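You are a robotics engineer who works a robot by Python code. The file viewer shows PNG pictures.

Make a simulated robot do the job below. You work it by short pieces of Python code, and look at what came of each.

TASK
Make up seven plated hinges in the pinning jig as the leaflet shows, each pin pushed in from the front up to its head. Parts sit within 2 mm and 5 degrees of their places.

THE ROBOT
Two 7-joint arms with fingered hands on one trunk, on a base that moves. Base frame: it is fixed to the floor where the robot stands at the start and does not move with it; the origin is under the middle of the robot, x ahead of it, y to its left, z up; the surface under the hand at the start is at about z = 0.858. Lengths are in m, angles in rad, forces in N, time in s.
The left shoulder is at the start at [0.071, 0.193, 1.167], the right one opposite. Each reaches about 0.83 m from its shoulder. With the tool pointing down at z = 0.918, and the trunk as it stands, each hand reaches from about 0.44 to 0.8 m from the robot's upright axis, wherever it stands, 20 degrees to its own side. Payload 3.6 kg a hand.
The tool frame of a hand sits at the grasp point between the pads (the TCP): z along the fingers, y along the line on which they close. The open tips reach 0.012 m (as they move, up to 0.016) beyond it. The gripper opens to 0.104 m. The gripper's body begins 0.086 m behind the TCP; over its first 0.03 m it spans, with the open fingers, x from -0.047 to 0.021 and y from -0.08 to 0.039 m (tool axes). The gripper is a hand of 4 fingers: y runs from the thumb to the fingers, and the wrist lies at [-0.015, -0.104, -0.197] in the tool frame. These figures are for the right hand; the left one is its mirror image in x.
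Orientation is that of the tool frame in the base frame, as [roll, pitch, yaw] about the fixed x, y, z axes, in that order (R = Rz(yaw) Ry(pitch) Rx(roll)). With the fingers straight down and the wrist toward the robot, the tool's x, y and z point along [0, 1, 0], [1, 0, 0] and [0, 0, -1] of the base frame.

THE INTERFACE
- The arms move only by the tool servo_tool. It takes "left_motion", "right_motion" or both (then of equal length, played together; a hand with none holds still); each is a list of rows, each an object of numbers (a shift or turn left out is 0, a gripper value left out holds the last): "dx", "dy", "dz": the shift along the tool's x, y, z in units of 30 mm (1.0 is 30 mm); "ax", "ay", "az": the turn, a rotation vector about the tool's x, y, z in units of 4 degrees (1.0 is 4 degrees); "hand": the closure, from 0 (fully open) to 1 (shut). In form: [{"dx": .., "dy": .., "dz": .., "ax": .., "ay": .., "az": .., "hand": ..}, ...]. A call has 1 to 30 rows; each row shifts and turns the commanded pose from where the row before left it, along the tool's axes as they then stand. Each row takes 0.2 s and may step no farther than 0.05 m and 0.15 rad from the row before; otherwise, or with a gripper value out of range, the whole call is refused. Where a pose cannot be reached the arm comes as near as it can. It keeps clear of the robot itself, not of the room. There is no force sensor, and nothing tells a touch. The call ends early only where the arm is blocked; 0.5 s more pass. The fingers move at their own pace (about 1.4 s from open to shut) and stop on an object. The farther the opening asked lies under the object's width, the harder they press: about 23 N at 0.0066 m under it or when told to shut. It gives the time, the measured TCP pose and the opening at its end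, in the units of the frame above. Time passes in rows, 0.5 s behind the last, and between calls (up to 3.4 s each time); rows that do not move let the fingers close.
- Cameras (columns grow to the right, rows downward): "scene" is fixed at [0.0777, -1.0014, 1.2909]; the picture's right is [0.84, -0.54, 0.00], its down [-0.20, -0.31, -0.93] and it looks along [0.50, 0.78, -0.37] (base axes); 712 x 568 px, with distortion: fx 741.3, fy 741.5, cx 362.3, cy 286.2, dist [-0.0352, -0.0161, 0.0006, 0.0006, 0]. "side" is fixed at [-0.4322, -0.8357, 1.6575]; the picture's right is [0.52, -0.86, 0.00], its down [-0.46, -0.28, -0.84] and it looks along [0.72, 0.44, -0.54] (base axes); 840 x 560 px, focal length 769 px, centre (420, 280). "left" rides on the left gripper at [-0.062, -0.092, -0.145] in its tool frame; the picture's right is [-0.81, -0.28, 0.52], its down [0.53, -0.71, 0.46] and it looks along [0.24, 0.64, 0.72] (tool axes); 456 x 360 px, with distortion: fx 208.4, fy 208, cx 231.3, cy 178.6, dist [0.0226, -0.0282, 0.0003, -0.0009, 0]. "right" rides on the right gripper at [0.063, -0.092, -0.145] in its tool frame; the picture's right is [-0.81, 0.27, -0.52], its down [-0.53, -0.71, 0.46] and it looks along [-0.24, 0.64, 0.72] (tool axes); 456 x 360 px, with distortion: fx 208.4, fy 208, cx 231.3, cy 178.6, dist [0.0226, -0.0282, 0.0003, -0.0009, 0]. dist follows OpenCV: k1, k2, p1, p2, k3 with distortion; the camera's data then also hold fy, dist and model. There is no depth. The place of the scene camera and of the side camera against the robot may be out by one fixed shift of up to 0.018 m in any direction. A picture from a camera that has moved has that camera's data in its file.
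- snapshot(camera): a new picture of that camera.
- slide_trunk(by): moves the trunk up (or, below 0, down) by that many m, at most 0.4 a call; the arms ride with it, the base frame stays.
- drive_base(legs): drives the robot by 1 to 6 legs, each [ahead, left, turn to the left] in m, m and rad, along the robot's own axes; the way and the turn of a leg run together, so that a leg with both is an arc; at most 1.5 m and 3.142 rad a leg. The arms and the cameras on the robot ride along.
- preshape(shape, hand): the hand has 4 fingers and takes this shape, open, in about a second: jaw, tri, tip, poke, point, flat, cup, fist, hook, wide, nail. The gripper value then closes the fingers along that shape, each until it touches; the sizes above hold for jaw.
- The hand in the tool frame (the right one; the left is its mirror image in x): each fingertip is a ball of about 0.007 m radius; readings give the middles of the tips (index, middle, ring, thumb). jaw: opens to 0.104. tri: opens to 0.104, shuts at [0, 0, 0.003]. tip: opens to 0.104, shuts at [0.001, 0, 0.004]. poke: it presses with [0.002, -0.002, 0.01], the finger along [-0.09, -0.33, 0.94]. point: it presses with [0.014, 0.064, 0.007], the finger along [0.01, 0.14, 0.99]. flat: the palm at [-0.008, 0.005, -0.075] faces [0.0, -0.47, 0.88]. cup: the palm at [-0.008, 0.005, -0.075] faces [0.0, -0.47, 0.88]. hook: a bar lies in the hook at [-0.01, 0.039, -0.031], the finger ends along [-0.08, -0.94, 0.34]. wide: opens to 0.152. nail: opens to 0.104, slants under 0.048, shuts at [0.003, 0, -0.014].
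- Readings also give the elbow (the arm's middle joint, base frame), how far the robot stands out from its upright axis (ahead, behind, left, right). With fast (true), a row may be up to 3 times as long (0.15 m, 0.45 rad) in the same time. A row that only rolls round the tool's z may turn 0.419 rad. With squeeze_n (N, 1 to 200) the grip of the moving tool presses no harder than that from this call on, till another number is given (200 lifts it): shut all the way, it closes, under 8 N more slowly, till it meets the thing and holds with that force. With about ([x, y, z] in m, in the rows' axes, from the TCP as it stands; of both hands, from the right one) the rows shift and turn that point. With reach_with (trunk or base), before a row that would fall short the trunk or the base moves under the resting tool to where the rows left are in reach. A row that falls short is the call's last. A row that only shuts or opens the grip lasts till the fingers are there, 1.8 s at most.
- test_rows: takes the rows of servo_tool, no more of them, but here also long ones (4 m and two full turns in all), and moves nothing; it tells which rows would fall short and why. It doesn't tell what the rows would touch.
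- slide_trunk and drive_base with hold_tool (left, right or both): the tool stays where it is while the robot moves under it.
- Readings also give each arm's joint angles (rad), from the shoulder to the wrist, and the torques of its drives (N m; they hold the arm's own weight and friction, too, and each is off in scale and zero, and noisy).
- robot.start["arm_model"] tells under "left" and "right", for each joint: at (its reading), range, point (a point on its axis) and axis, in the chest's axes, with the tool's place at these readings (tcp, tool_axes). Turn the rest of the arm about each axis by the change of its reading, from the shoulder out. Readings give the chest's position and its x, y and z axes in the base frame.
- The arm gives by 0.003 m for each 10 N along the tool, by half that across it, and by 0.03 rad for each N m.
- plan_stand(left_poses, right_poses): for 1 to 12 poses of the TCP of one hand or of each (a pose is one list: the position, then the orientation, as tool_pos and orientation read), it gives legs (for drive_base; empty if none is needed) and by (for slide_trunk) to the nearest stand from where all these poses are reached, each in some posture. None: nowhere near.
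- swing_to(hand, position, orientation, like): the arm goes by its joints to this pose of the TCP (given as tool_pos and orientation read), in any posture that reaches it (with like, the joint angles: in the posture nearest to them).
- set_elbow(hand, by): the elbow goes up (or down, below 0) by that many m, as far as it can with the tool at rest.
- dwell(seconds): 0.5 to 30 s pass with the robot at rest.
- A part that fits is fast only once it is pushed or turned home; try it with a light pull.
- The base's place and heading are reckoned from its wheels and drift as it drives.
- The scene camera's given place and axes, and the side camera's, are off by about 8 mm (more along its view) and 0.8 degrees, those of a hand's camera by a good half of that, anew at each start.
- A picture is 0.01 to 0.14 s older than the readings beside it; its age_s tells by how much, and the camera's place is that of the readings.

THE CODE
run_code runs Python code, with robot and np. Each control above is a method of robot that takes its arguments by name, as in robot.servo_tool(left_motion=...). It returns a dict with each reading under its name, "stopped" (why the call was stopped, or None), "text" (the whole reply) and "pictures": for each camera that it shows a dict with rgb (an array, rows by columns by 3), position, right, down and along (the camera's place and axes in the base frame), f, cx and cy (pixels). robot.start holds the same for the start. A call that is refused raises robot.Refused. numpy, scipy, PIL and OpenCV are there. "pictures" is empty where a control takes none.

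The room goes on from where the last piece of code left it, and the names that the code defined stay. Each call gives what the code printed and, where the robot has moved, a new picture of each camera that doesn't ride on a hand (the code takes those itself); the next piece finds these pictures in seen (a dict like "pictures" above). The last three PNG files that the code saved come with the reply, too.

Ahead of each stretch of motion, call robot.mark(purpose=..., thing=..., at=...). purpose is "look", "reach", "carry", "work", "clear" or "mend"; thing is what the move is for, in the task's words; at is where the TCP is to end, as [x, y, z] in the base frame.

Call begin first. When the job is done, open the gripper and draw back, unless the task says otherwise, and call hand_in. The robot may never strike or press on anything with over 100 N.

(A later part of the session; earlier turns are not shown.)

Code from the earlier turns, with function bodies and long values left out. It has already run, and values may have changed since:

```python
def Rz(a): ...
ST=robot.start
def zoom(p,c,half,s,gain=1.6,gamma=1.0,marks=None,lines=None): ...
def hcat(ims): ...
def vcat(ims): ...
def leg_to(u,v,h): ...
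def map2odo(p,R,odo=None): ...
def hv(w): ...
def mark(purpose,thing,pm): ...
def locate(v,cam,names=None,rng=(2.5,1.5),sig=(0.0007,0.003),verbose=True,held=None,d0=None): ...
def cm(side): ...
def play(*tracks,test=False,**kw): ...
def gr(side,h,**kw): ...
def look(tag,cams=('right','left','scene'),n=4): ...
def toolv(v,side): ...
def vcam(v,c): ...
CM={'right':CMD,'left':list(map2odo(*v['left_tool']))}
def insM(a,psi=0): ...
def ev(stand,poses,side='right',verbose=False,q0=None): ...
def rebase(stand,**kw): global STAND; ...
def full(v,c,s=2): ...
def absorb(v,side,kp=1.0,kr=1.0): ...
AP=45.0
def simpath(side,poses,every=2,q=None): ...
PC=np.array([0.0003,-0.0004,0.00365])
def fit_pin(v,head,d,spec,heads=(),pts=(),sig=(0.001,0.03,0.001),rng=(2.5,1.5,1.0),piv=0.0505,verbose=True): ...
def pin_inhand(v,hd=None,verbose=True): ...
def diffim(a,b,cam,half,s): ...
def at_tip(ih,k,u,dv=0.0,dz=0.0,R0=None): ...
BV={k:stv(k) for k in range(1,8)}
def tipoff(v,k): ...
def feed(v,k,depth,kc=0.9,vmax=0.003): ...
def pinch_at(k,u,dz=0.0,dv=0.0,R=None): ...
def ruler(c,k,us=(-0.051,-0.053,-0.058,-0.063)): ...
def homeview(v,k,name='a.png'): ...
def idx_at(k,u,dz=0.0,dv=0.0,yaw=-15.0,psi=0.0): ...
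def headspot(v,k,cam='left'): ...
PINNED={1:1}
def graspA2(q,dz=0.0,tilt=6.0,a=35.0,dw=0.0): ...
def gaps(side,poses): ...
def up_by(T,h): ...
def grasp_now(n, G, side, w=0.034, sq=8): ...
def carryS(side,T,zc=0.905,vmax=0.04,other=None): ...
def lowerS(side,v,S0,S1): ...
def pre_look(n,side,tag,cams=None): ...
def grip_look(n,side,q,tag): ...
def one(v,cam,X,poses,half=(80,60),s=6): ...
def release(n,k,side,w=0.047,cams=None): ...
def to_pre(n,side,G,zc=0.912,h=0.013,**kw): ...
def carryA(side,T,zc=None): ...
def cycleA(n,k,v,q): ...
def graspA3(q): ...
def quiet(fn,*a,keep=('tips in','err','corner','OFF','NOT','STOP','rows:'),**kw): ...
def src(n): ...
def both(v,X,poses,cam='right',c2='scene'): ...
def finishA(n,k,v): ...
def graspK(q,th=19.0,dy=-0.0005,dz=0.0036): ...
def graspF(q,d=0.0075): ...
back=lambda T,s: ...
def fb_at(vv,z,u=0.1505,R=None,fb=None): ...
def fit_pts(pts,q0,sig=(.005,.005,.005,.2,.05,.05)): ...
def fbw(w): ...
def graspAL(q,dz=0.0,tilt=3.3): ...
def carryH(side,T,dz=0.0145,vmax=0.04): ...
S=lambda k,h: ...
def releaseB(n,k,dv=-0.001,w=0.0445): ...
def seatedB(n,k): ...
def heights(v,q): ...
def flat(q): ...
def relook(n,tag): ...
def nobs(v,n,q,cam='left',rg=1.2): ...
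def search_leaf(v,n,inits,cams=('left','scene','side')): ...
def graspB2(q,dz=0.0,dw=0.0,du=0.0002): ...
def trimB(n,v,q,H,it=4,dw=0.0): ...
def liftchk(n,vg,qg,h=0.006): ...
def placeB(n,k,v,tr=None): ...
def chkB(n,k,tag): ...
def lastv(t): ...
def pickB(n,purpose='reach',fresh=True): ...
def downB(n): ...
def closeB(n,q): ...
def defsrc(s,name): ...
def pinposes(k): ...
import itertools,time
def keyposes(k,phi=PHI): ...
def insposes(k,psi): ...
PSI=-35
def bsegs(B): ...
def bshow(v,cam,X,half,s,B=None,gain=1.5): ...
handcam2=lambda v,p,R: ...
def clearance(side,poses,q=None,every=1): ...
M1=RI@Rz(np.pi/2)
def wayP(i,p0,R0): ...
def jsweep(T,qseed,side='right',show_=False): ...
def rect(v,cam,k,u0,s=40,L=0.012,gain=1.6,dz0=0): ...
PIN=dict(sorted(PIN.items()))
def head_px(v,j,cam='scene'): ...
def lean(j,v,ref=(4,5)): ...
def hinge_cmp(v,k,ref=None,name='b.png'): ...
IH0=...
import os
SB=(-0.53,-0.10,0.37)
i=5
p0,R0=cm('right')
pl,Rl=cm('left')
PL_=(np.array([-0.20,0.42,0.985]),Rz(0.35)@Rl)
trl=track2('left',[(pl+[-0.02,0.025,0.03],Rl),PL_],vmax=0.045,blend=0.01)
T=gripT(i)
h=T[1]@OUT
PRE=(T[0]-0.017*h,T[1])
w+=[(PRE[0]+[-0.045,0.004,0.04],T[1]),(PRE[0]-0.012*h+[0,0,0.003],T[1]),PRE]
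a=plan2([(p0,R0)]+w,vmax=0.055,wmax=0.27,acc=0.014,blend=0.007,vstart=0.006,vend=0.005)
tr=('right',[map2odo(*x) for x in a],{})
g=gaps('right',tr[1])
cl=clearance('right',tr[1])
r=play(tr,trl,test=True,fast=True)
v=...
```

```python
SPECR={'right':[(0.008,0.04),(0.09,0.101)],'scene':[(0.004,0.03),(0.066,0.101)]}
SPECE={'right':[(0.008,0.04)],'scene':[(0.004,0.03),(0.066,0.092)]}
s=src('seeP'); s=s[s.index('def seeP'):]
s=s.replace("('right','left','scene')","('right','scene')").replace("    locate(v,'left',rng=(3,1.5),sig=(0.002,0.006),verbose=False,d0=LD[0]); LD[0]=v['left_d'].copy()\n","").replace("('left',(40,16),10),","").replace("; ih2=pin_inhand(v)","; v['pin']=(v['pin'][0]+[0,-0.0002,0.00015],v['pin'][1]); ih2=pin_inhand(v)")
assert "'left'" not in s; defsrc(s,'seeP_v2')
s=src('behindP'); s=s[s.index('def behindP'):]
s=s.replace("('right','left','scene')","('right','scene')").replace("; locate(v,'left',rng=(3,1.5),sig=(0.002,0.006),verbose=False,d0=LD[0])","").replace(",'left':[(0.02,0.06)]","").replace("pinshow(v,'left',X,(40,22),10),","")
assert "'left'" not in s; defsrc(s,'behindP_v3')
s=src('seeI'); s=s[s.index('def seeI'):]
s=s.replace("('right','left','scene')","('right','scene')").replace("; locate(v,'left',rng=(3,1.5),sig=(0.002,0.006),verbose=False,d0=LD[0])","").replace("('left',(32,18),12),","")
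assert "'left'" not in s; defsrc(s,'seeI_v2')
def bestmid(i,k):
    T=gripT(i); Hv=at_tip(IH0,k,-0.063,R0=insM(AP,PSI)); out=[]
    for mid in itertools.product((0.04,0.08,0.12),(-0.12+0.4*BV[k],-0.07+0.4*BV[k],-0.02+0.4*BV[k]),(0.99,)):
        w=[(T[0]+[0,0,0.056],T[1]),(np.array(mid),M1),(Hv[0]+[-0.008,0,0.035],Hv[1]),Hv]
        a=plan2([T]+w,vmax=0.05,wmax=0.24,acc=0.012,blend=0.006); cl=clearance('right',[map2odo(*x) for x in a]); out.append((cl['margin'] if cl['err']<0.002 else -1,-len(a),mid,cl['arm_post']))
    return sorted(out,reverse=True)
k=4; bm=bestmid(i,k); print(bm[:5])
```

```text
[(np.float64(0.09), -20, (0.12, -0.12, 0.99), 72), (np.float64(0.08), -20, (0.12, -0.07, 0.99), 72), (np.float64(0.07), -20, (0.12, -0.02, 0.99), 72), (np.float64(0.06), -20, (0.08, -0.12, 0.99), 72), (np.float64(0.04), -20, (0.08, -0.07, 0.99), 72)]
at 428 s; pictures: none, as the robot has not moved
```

```python
s='''
def midsP(k,Hv):
    K0=Hv[1]; return [(np.array([0.13,-0.17+0.3*BV[k],0.988]),M1),(np.array([-0.035,-0.025+0.92*BV[k],0.975]),slerp(M1,K0,0.85))]
'''
defsrc(s,'midsP_v1')
for kk,ii in ((4,5),(3,6),(2,7)):
    T=gripT(ii); Hv=at_tip(IH0,kk,-0.063,R0=insM(AP,PSI))
    w=[(T[0]+[0,0,0.056],T[1])]+midsP(kk,Hv)+[(Hv[0]+[-0.002,0,0.035],Hv[1]),(Hv[0]+[-0.006,0,0.001],Hv[1]),Hv]
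    a=plan2([T]+w,vmax=0.05,wmax=0.24,acc=0.012,blend=0.006); P_=[map2odo(*x) for x in a]; print(kk,len(a),clearance('right',P_),gaps('right',P_[5:]))
    if kk==4: simpath('right',P_,every=2)
```

```text
4 21 {'arm_post': 65, 'margin': np.float64(0.16), 'err': np.float64(0.0), 'dq': np.float64(0.22), 'q': [1.86, 0.42, -1.75, 2.26, 0.68, -1.72, 0.17], 'elbow': [-0.09, -0.24, 1.1]} {'post': 145, 'pins': 62}
0 tcp [ 253 -276  924] wrist [  98 -180 1052] elbow [-150 -312  983] m 0.46 e 0.0000 [ 1.23  0.51 -0.36  1.3  -0.27 -1.55  2.19]
2 tcp [ 247 -271  970] wrist [  86 -176 1093] elbow [-147 -309  986] m 0.40 e 0.0000 [ 1.25  0.5  -0.3   1.41 -0.32 -1.61  2.03]
4 tcp [ 210 -239  976] wrist [  21 -165 1069] elbow [-179 -344  961] m 0.47 e 0.0000 [ 1.07  0.58 -0.37  1.71 -0.38 -1.53  1.76]
6 tcp [ 172 -206  982] wrist [ -36 -170 1054] elbow [-203 -389  962] m 0.57 e 0.0000 [ 0.94  0.72 -0.44  1.94 -0.38 -1.4   1.5 ]
8 tcp [ 134 -173  987] wrist [ -79 -183 1053] elbow [-214 -433  987] m 0.39 e 0.0000 [ 0.89  0.89 -0.53  2.12 -0.3  -1.24  1.25]
10 tcp [  89 -134  985] wrist [-111 -173 1076] elbow [-200 -443 1014] m 0.26 e 0.0000 [ 1.    0.97 -0.67  2.26 -0.1  -1.25  0.86]
12 tcp [ 44 -95 981] wrist [-135 -143 1105] elbow [-172 -422 1030] m 0.18 e 0.0000 [ 1.21  0.94 -0.84  2.34  0.16 -1.38  0.43]
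14 tcp [ -1 -55 978] wrist [-157  -95 1133] elbow [-133 -372 1046] m 0.17 e 0.0000 [ 1.45  0.8  -1.03  2.34  0.41 -1.6   0.08]
16 tcp [-57 -18 962] wrist [-193  -35 1139] elbow [-101 -305 1075] m 0.21 e 0.0000 [ 1.68  0.61 -1.29  2.3   0.63 -1.79 -0.05]
18 tcp [-122    3  921] wrist [-249    2 1105] elbow [ -91 -244 1094] m 0.17 e 0.0000 [ 1.81  0.42 -1.59  2.3   0.71 -1.83  0.08]
20 tcp [-120    3  890] wrist [-248    2 1073] elbow [ -89 -241 1105] m 0.25 e 0.0000 [ 1.86  0.42 -1.75  2.26  0.68 -1.72  0.17]
3 21 {'arm_post': 72, 'margin': np.float64(0.21), 'err': np.float64(0.0), 'dq': np.float64(0.39), 'q': [1.89, 0.16, -1.74, 1.96, 0.75, -1.67, 0.15], 'elbow': [-0.1, -0.16, 1.11]} {'post': 167, 'pins': 58}
2 21 {'arm_post': 81, 'margin': np.float64(0.28), 'err': np.float64(0.0), 'dq': np.float64(0.81), 'q': [1.85, -0.09, -1.67, 1.59, 0.75, -1.62, 0.02], 'elbow': [-0.14, -0.09, 1.1]} {'post': 189, 'pins': 64}
at 428 s; pictures: none, as the robot has not moved
```

```python
s=src('carryP'); s=s[s.index('def carryP'):]
s=s.replace("w=[(p0+[0,0,0.028],R0),(mid,M1),(Hv[0]+[-0.008,0,0.035],Hv[1]),(Hv[0]+[-0.007,0,0.001],Hv[1]),Hv]","w=[(p0+[0,0,0.028],R0)]+midsP(k,Hv)+[(Hv[0]+[-0.003,0,0.035],Hv[1]),(Hv[0]+[-0.006,0,0.002],Hv[1]),Hv]")
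assert 'midsP' in s; defsrc(s,'carryP_v4')
s=src('fetchP'); s=s[s.index('def fetchP'):]
s=s.replace("w+=[(np.r_[min(p0[0],-0.088),p0[1],0.945],R0),(mid,M1),(PRE[0]+[-0.045,-0.002,0.04],T[1])","kk=min(BV,key=lambda j:abs(BV[j]-p0[1])) if isinstance(BV,dict) else int(np.argmin([abs(stv(j)-p0[1]) if j else 9 for j in range(8)]))\n    w+=[(np.r_[min(p0[0],-0.085),p0[1],0.945],R0)]+midsP(kk,(p0,R0))[::-1]+[(PRE[0]+[-0.045,0.004,0.04],T[1])")
assert 'midsP' in s; defsrc(s,'fetchP_v3')
v,ih,ok=quiet(getP,i,k,v,keep=('err pin','err grip','err lift','err hand','in hand','OFF','NOT','post','rows:')); print(ok)
```

```text
err pin [-1.22 -0.8   0.13] shaft resid []
err pin [-0.13 -0.64 -0.48] shaft resid [0.56 0.26]
  t 430.6 in hand: s 50.99 roll-out -0.32 y -1.27 | a 44.88 yaw 0.76
err grip index shift [ 0.75 -2.75] 0.9
GRIP OFF
False
at 431 s; pictures: scene, side, b.png
```

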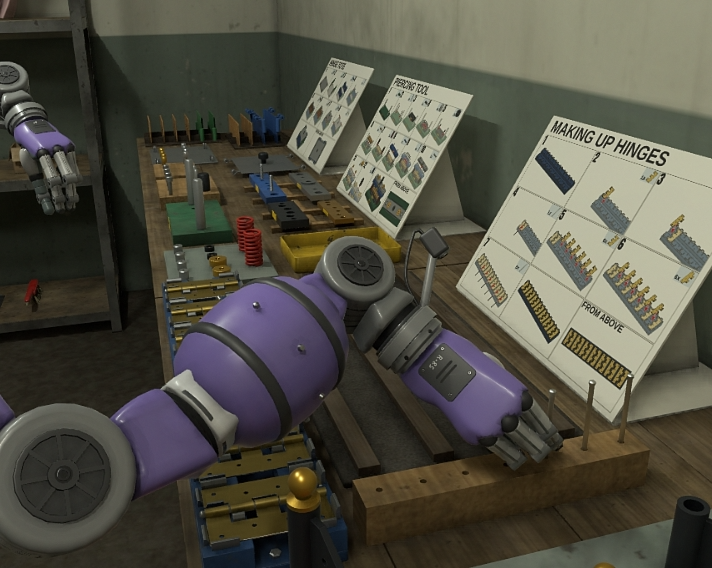

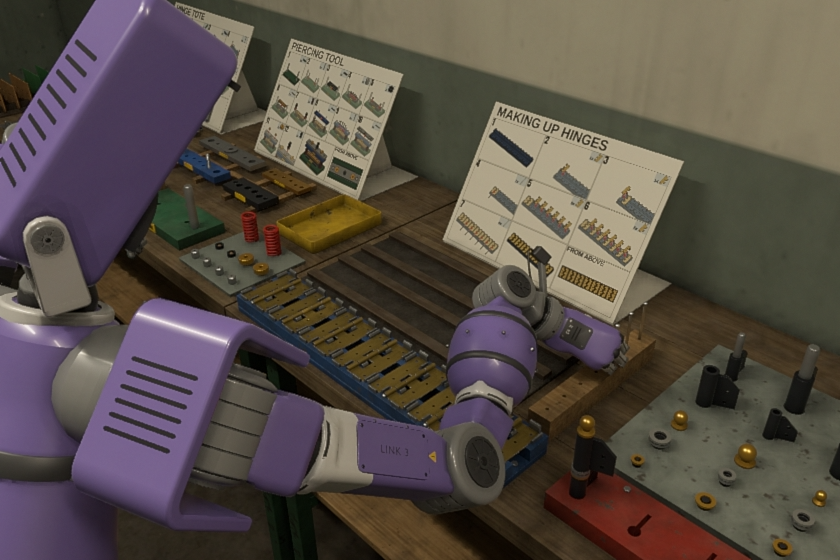

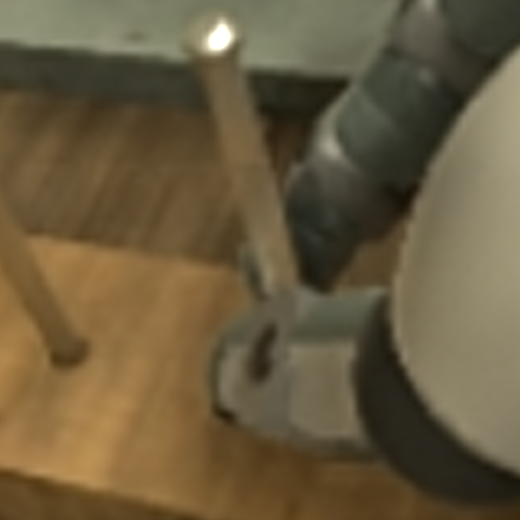

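```python
print(ST['right_fingertips'],ST['right_grip_width'])
vg=look('gripPin5b',('right','scene','side'),n=8); locateP(vg,6,rngs=(2.5,1.5),sig=(0.001,0.004),d0=v['right_d'])
print('lean',np.round(lean(5,vg,None),2))
P=PIN[5]; D=np.r_[lean(5,vg,None),0]/1000; hd=P['head']+D; ft=P['foot']+0.19*D
fit_pin(vg,hd,(ft-hd)/np.linalg.norm(ft-hd),{'right':[(0.008,0.04)]},heads=('right',),sig=(0.0007,0.02,0.0007),rng=(3,2,1.2)); ih=pin_inhand(vg)
hcat([pinpic(lastv(t),(30,36),6.3) for t in ('gripPin2','liftPin4','atPin5','gripPin5b')]).save('a.png')
```

```text
[[0.002, 0.007, 0.0041], [-0.0089, -0.0046, -0.051], [-0.0249, -0.0073, -0.0588], [0.0003, -0.0082, 0.003]] 0.0036
err locP [ 1.61 -1.14 -0.52  2.51  5.77  1.34] sd [0.42 0.35 0.52] {'L': 19, 'R': 4, 'B': 5, 'S': 11} rms 0.12 heads [[-0.2, 0.0], [-0.3, -0.1]]
lean [-1.9  -3.14]
pin head [ 253.4  -278.15  961.02] tip [ 255.93 -275.17  855.89] dir [ 0.0241  0.0283 -0.9993] sd [0.57 0.41 0.83 0.66 0.59] {'right': 6} {'right': np.float32(0.47)} rms 1.13
  t 430.6 in hand: s 51.12 roll-out -1.73 y 0.10 | a 46.79 yaw -1.38
at 431 s; pictures: a.png
```

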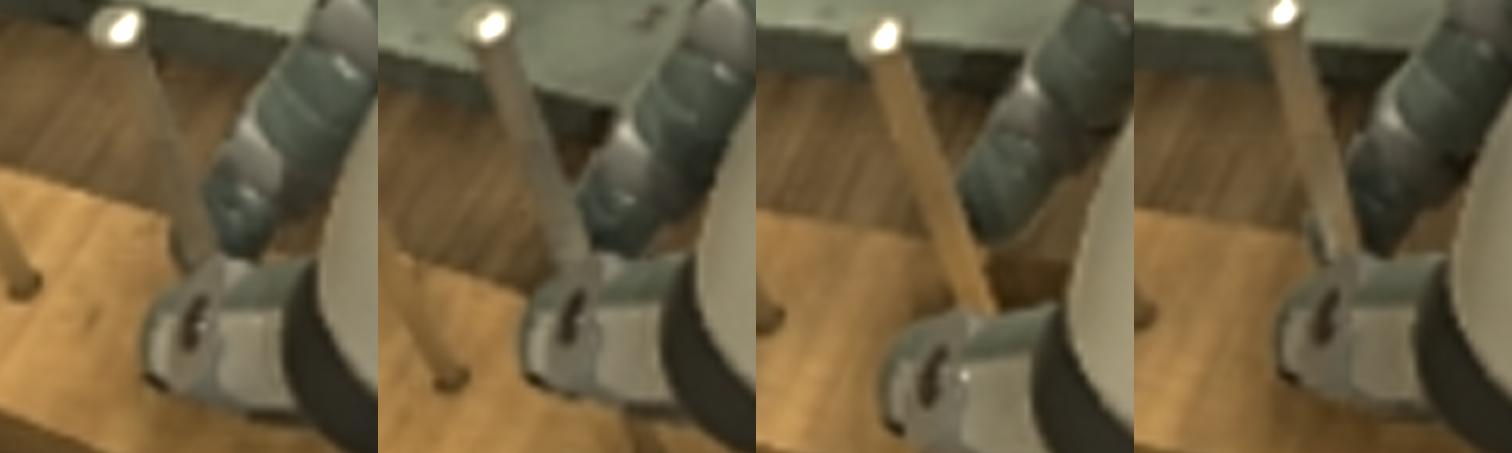

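```python
RO=0.0002
mark('mend','pin',gripT(5)[0])
gr('right',hv(0.015))
v=look('reopenPin5',('right','scene','side'),n=8)
D=np.r_[lean(5,v,None),0]/1000; print('lean',np.round(D*1000,2))
PIN[5]['head']=PIN[5]['head']+D; PIN[5]['foot']=PIN[5]['foot']+0.19*D
locateP(v,5,rngs=(2.5,1.5),sig=(0.001,0.004),d0=vg['right_d']); e=pin_err(v,5)
fit_pin(v,PIN[i]['head'],(PIN[i]['foot']-PIN[i]['head'])/np.linalg.norm(PIN[i]['foot']-PIN[i]['head']),{'right':[(0.008,0.06)]},heads=('right',),sig=(0.0007,0.02,0.0007),rng=(2,1.2)); ih=pin_inhand(v)
def pin_direct(v,i):
    y=dict(v); P=PIN[i] if i in PIN else None; fit_pin(y,P['head'],(P['foot']-P['head'])/np.linalg.norm(P['foot']-P['head']),{'right':[(0.008,0.06)]},heads=('right',),sig=(0.0007,0.02,0.0007),rng=(2,1.2),verbose=False); return y
hcat([pinpic(x,(30,36),6.3) for x in (lastv('atPin2'),lastv('atPin4'),lastv('atPin5'),v)]).save('a.png')
```

```text
right t 431.9 tcp [ 247.2 -274.2  912.7] meas-cmd mm [-4.8  1.7 -0.2] mrad [-2.7  2.6  3.2] width 15.4 elbow [-0.15 -0.32  0.98]
   q [1.22, 0.53, -0.4, 1.31, -0.25, -1.55, 2.23] tips [[0.0, 13.6, 3.6], [-8.4, -2.1, -48.4], [0.1, -15.4, 2.9]]
lean [-2.5  -3.46  0.  ]
err locP [ 1.53 -1.59 -0.28  5.39  6.69  2.36] sd [0.37 0.29 0.47] {'L': 32, 'R': 17, 'B': 5, 'S': 14} rms 0.13 heads [[-1.4, 0.7], [-0.1, -0.1], [-0.1, -0.1]]
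err pin [-2.02  0.23 -0.37] shaft resid []
pin head [ 253.03 -278.38  961.05] tip [ 256.02 -275.11  855.94] dir [ 0.0284  0.0311 -0.9991] sd [0.56 0.32 0.8  0.53 0.59] {'right': 8} {'right': np.float32(0.5)} rms 1.00
  t 431.9 in hand: s 50.91 roll-out -1.78 y -0.25 | a 47.09 yaw -1.36
at 432 s; pictures: scene, side, a.png
```

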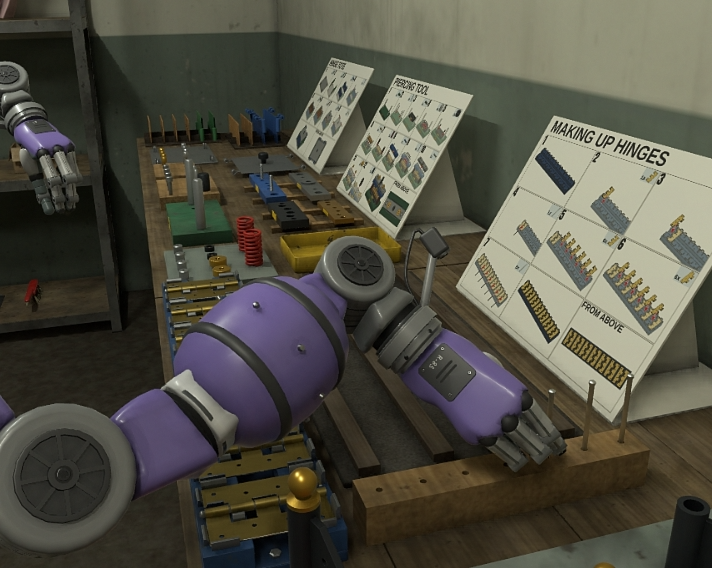

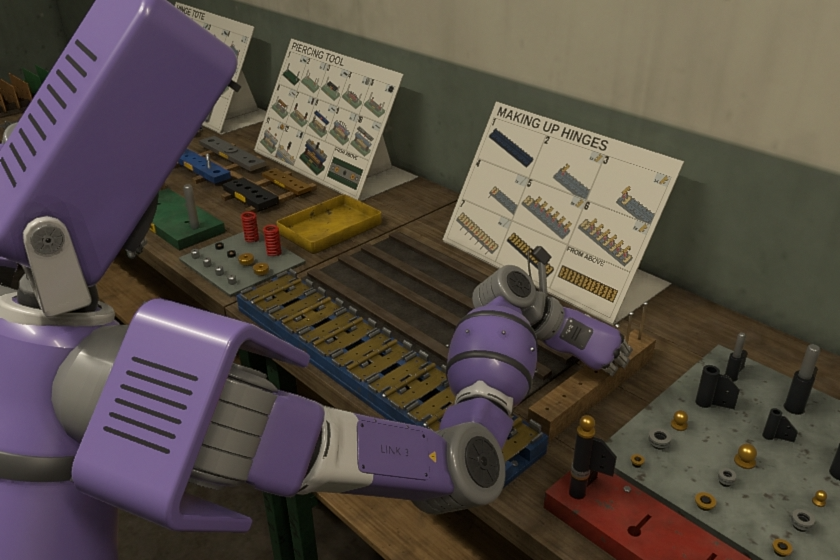

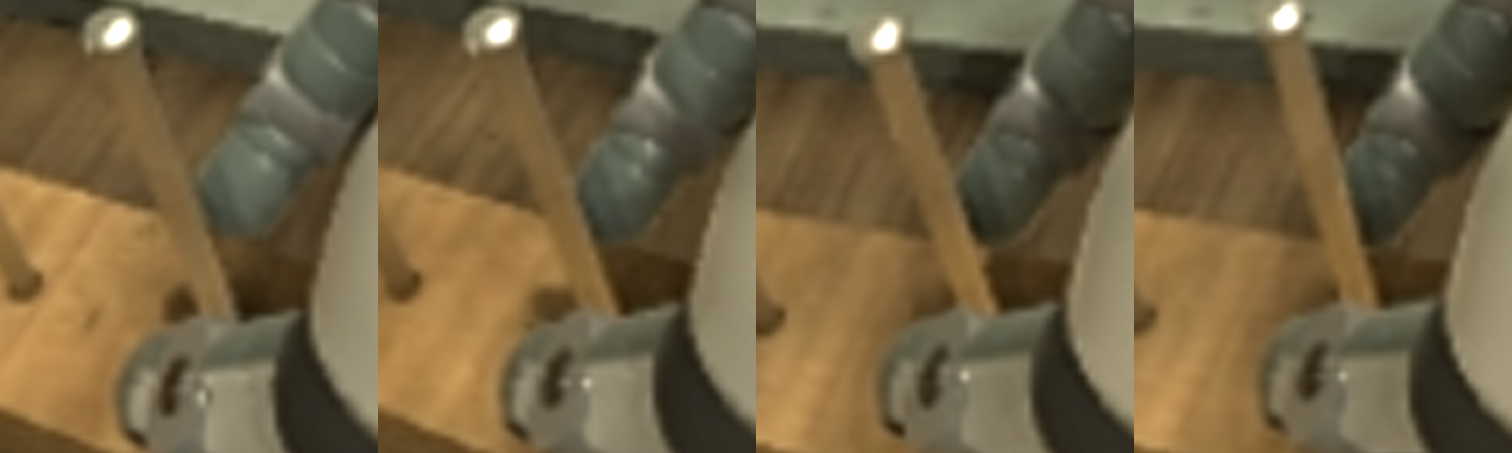

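```python
s='''
def closeP(i,v,maxit=2):
    for it in range(maxit):
        e=pin_err(v,i)
        if abs(e[0])<0.4 and abs(e[1])<0.9 and abs(e[2])<1.2: break
        if np.abs(e).max()>3: print('AT OFF'); return v,None,False
        p0,R0=cm('right'); d=R0@(0.95*e[0]*OUT+[0,0.7*e[1],0])/1000-[0,0,0.6*e[2]/1000]; d0=v['right_d']
        play(('right',[map2odo(p0+d,R0)],{})); v=look('atPin%d'%i,('right',),n=6); locateP(v,i,rngs=(2.5,1.5),sig=(0.001,0.004),d0=d0)
    else:
        e=pin_err(v,i)
        if abs(e[0])>0.55 or abs(e[1])>1.2: print('AT OFF'); return v,None,False
    gr('right',hv(0.002),squeeze_n=4); d0=v['right_d']
    v=look('gripPin%d'%i,('right',),n=6); p,R=prior_tool(v,'right'); v['right_d']=d0; v['right_tool']=(p+d0[:3],RV(d0[3:])@R); v['right_cam']=handcam('right',*v['right_tool'])
    fit_pin(v,PIN[i]['head'],(PIN[i]['foot']-PIN[i]['head'])/np.linalg.norm(PIN[i]['foot']-PIN[i]['head']),{'right':[(0.008,0.04)]},heads=('right',),sig=(0.0007,0.02,0.0007),rng=(3,2,1.2)); ih=pin_inhand(v)
    return v,ih,True
def takeP(i,v,phi=None):
    T=gripT(i,phi); absorb(v,'right',0.9,[.3,.3,.4]); p0,R0=cm('right'); h=T[1]@OUT
    play(track2('right',[(T[0]-0.008*h,T[1]),(T[0]-0.0004*h,T[1])],vmax=0.007,blend=0.002,vstart=0.004,vend=0.003,acc=0.004))
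    v=look('atPin%d'%i,('right',),n=6); locateP(v,i,rngs=(3,1.5),sig=(0.0012,0.004))
    return closeP(i,v)
def getP(i,k,v,**kw):
    v,ih,ok=takeP(i,v,kw.get('phi'))
    return get2P(i,k,v,ih) if ok else (v,ih,False)
def get2P(i,k,v,ih):
    pinpic(v).save('b.png'); sh,m=idxshift(v); print('err grip index shift',sh,m)
    if not(-1.6<sh[1]<2.1 and abs(sh[0])<1.6 and m>0.6): print('GRIP OFF'); return v,ih,False
    v,ok=liftP(i,k,ih)
    if not ok: print('LIFT OFF'); pinpic(v).save('b.png'); return v,ih,False
    if not carryP(i,k,IH0): return v,ih,False
    v,ih=hoverP(i,k,IH0); return v,ih,True
'''
defsrc(s,'closeP_v1')
v,ih,ok=quiet(closeP,i,v,keep=('err pin','in hand','OFF')); print(ok,idxshift(v),ST['right_grip_width'])
hcat([pinpic(x,(30,36),6.3) for x in (lastv('gripPin2'),lastv('gripPin4'),lastv('atPin5'),v)]).save('a.png')
```

```text
err pin [-2.02  0.23 -0.37] shaft resid []
err pin [ 0.07 -0.03 -0.3 ] shaft resid []
  t 433.9 in hand: s 51.21 roll-out 0.71 y -0.34 | a 45.90 yaw -1.53
True (array([ 0., -1.]), 0.89) 0.0
at 434 s; pictures: scene, side, a.png
```

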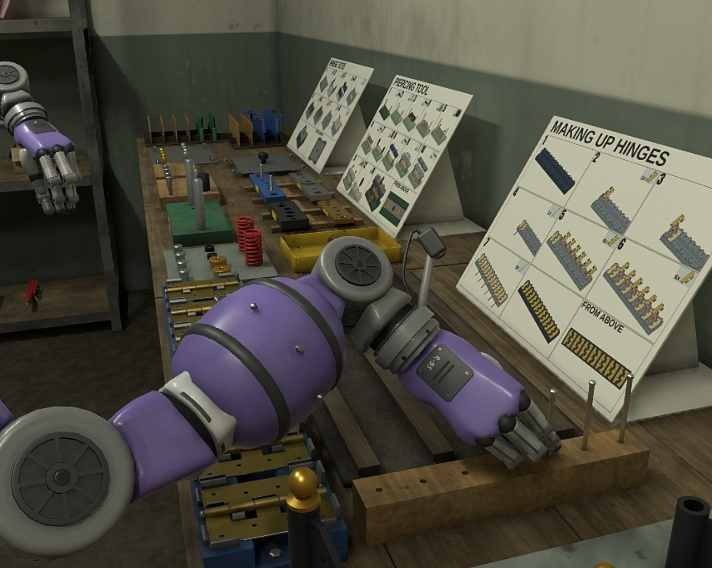

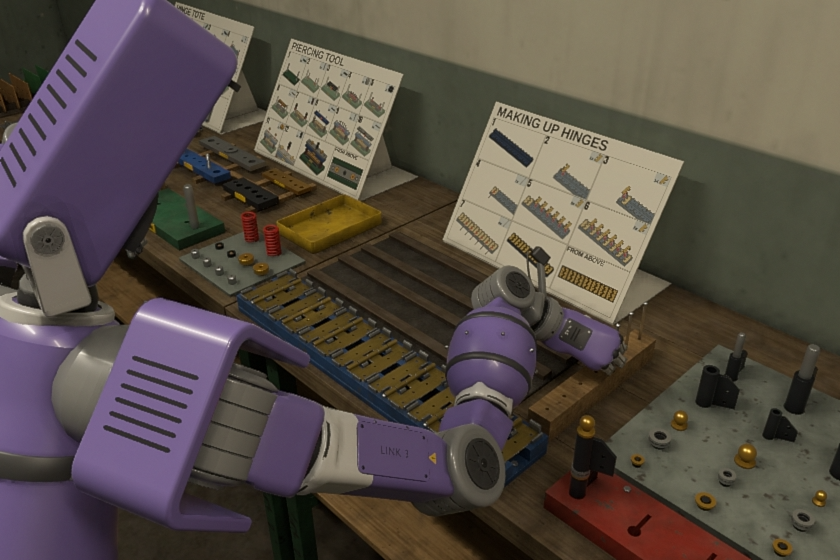

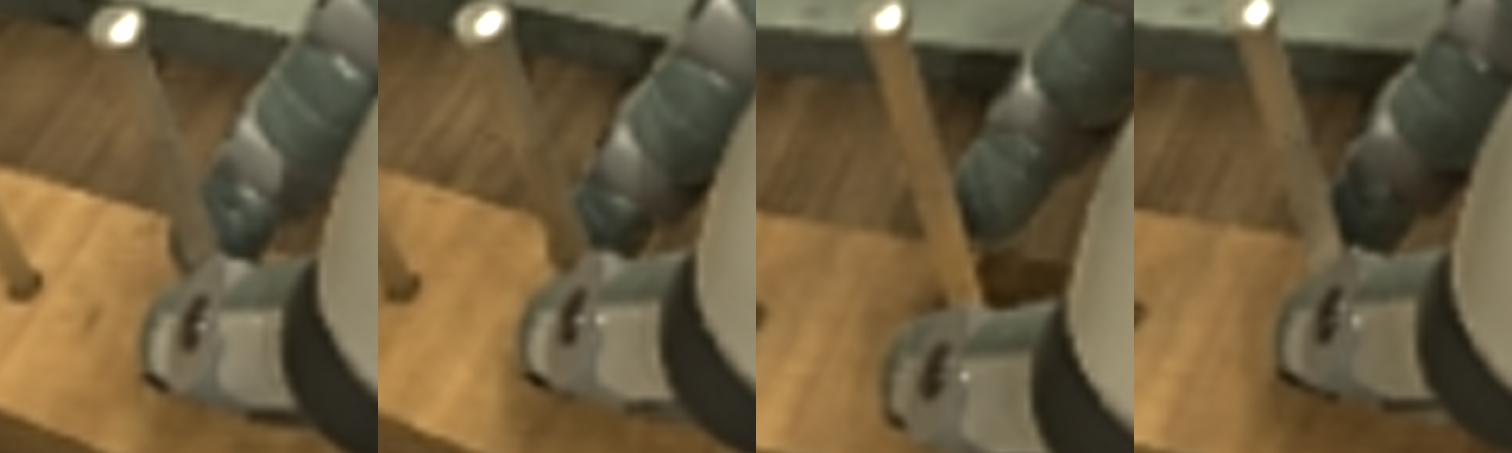

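```python
v,ih,ok=quiet(get2P,i,k,v,ih,keep=('err grip','err lift','err hand','in hand','OFF','NOT','post','rows:','pin head')); print(ok, ST['right_elbow'])
if ok: os.remove('b.png')
```

```text
err grip index shift [ 0. -1.] 0.89
err lift head [(np.int64(10), np.int64(9), 171), (np.int64(10), np.int64(10), 168)] index [ 0. -1.] 0.89
22 {'post': 116, 'pins': 35} {'arm_post': 67, 'margin': np.float64(0.16), 'err': np.float64(0.0), 'dq': np.float64(0.21), 'q': [1.86, 0.42, -1.75, 2.26, 0.68, -1.72, 0.17], 'elbow': [-0.09, -0.24, 1.1]} drift in hole 0.00
22 rows: every row is in reach
pin head [-169.41   -0.48  883.37] tip [-64.25  -3.51 882.55] dir [ 0.9996 -0.0289 -0.0078] sd [0.36 0.15 0.61 0.24 1.  ] {'right': 7, 'scene': 11} {'right': None} rms 0.34
  t 439.9 in hand: s 50.15 roll-out 2.30 y 0.19 | a 46.19 yaw -1.80
err hand [-1.2 -2.  -2.8 -0.9  2.  -1. ] tip [-13.25  -3.71  -5.29] dir [-1.7 -0.4]
True [0.1934, -0.4715, 1.0756]
at 440 s; pictures: scene, side, a.png
```

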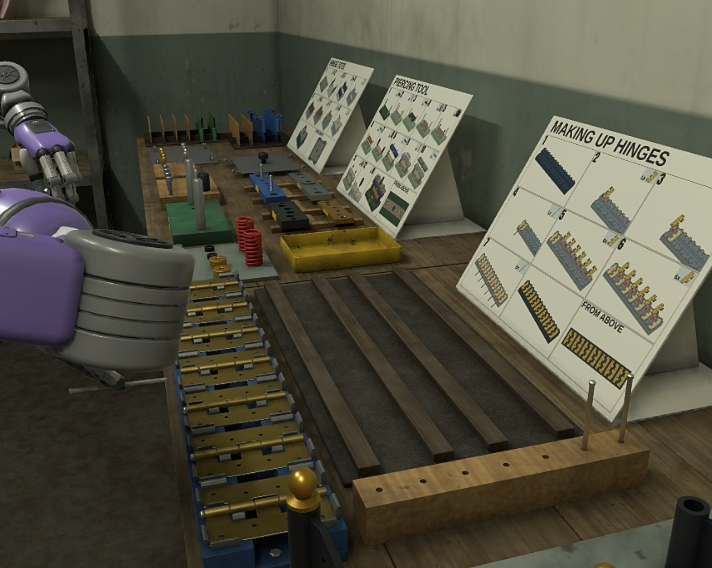

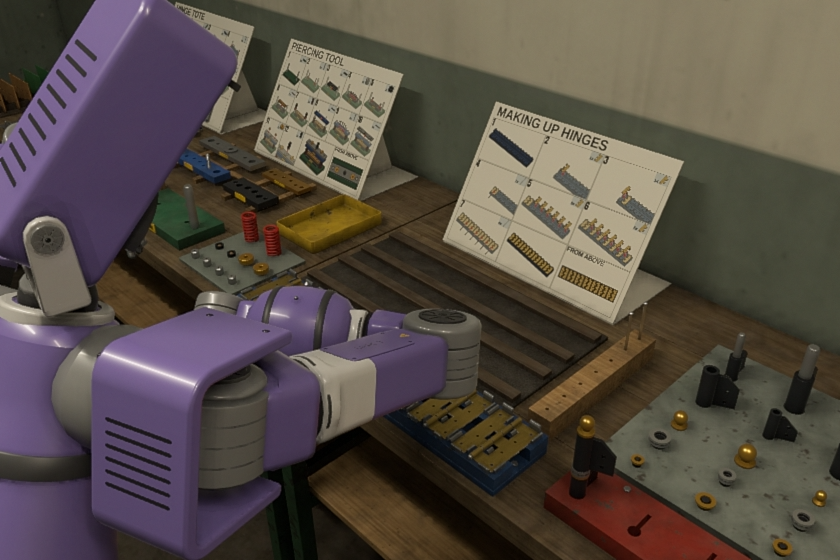

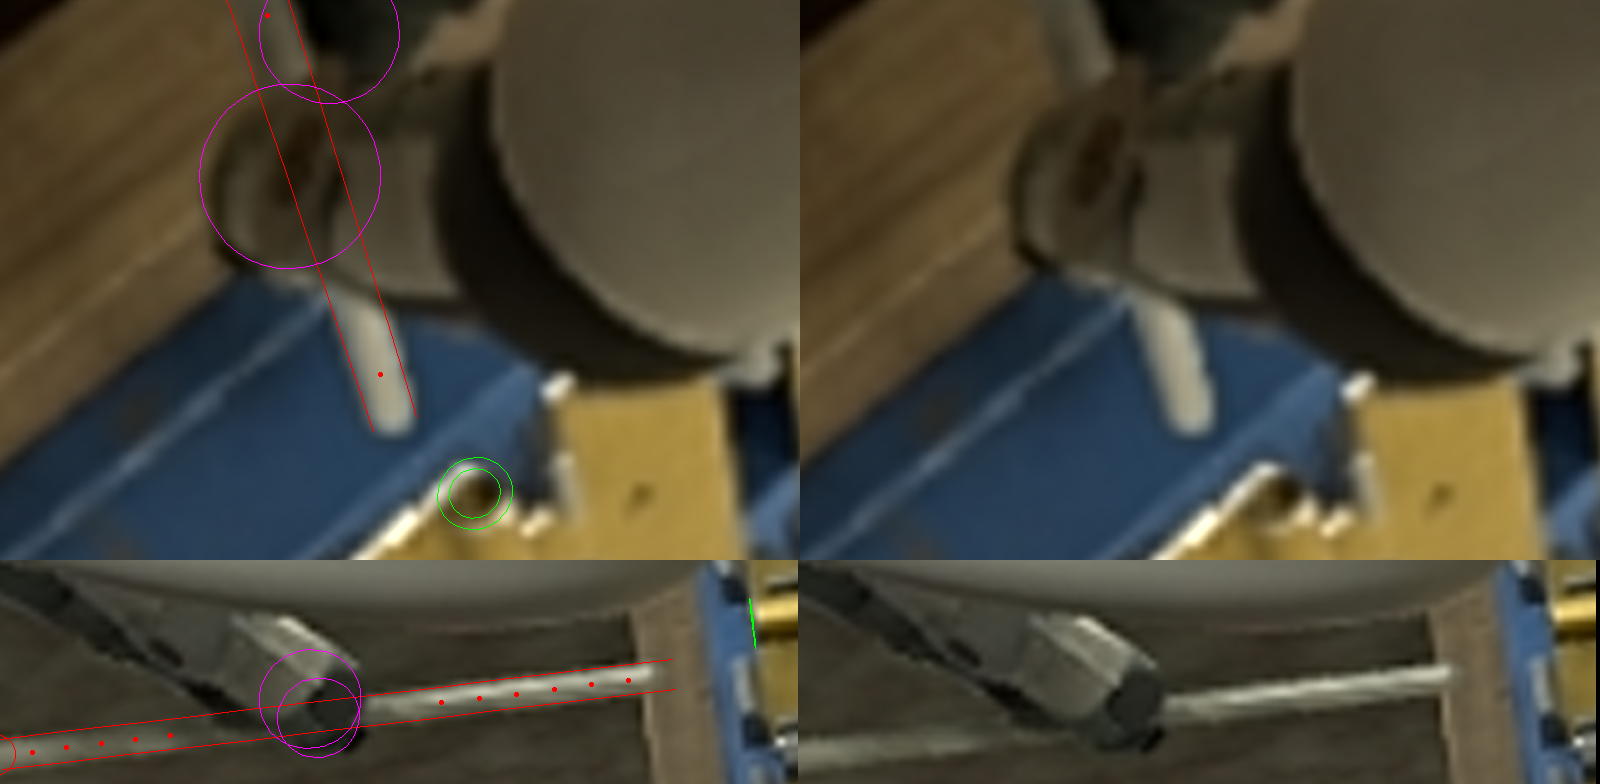

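```python
def pp(x): 
    p,R=toolv(x,'right'); return zoom(x['right'],vcam(x,'right').proj(p+R@(PC+0.004*np.array([.707,0,-.707]))),(26,44),7.4,2.2)
vcat([hcat([pp(lastv(t)) for t in ('gripPin5','liftPin5','hovPin5','hovPin4')]),hcat([pp(lastv(t)) for t in ('hovPin1','hovPin2','hovPin3','liftPin4')])]).save('a.png')
print(ST['right_fingertips'],ST['right_grip_width'],idxshift(v),idxshift(lastv('hovPin4')),idxshift(lastv('hovPin1')))
```

```text
[[0.0016, 0.0081, 0.0042], [-0.0094, -0.0032, -0.0537], [-0.0254, -0.0059, -0.0623], [0.0011, -0.0072, 0.0032]] 0.0001 (array([-7.  , -0.75]), 0.57) (array([-7. , -1.5]), 0.57) (array([-7., -7.]), 0.64)
at 440 s; pictures: a.png
```

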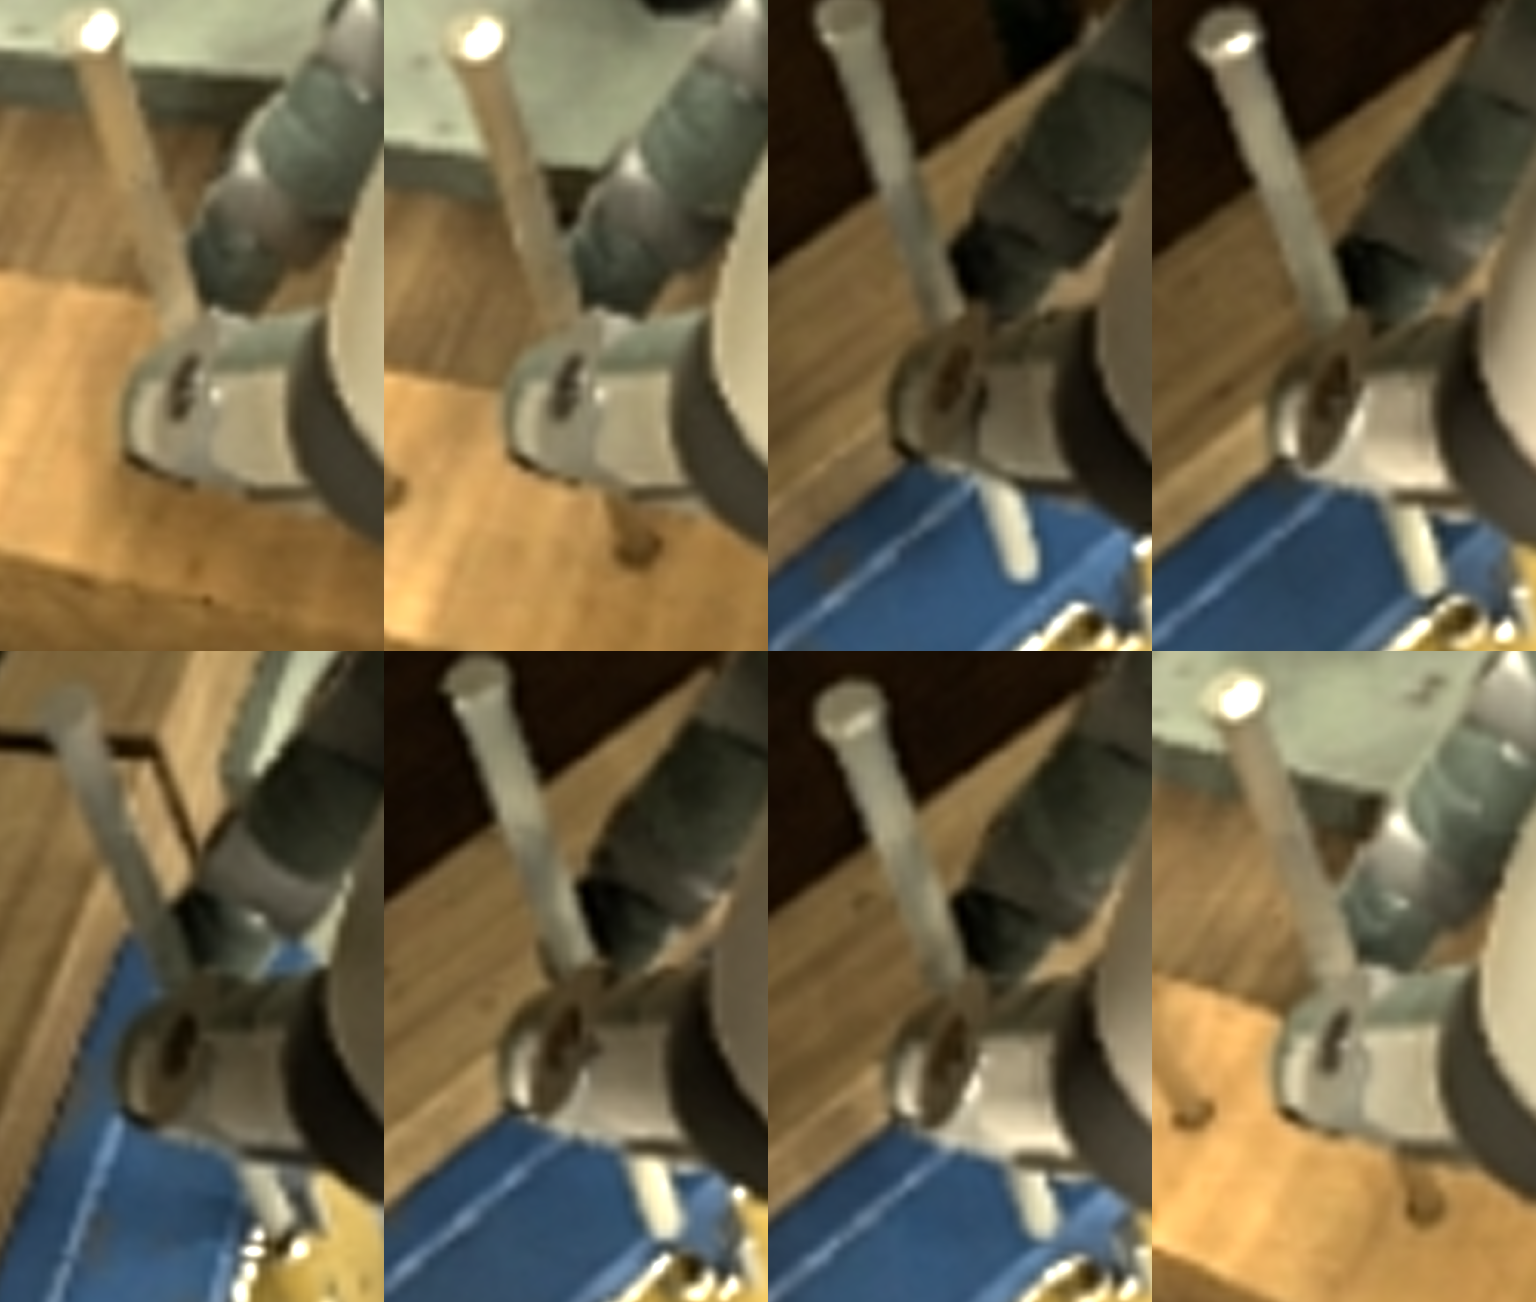

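```python
v,ih=quiet(nearP,i,k,v,ih,keep=('err','in hand','pin head')); e=tipoff(v,k)*1000
import shutil; shutil.copy('a.png','b.png')
if np.hypot(e[1],e[2])<1.5 and e[0]<-1:
    feed(v,k,0.007,kc=0.9,vmax=0.0035); vn=v; v,ih2=seeP('entPin%d'%i,k,ih,SPECE)
    hcat([pp(vn),pp(v)]).save('c.png')
```

```text
pin head [-157.45   -0.46  888.79] tip [-52.25  -0.25 888.34] dir [ 1.      0.002  -0.0043] sd [0.29 0.13 0.42 0.21 0.41] {'right': 7, 'scene': 11} {'right': np.float32(0.51)} rms 0.63
  t 440.8 in hand: s 48.75 roll-out 2.16 y -0.00 | a 46.37 yaw -1.61
err hand [ 0.4 -0.5  0.5 -3.4 -0.3  1. ] tip [-1.25 -0.45  0.5 ] dir [ 0.1 -0.2]
right t 441.7 tcp [-105.2    7.9  892.4] meas-cmd mm [-2.   4.4  0.8] mrad [-6.1  1.9  0.4] width 0.1 elbow [-0.09 -0.25  1.08]
   q [1.78, 0.44, -1.64, 2.23, 0.64, -1.74, 0.03] tips [[1.6, 8.1, 4.2], [-9.4, -3.2, -53.7], [1.1, -7.2, 3.2]]
pin head [-148.91    0.73  888.44] tip [-43.71   0.37 887.93] dir [ 1.     -0.0034 -0.0048] sd [0.35 0.15 0.5  0.24 0.38] {'right': 6, 'scene': 10} {'right': np.float32(0.57)} rms 0.33
  t 441.7 in hand: s 48.50 roll-out 2.29 y 0.22 | a 46.58 yaw -1.87
err hand [ 0.4 -0.1  0.8 -2.7 -0.1  1.5] tip [7.29 0.17 0.09] dir [-0.2 -0.3]
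at 442 s; pictures: scene, side, b.png, a.png, c.png
```

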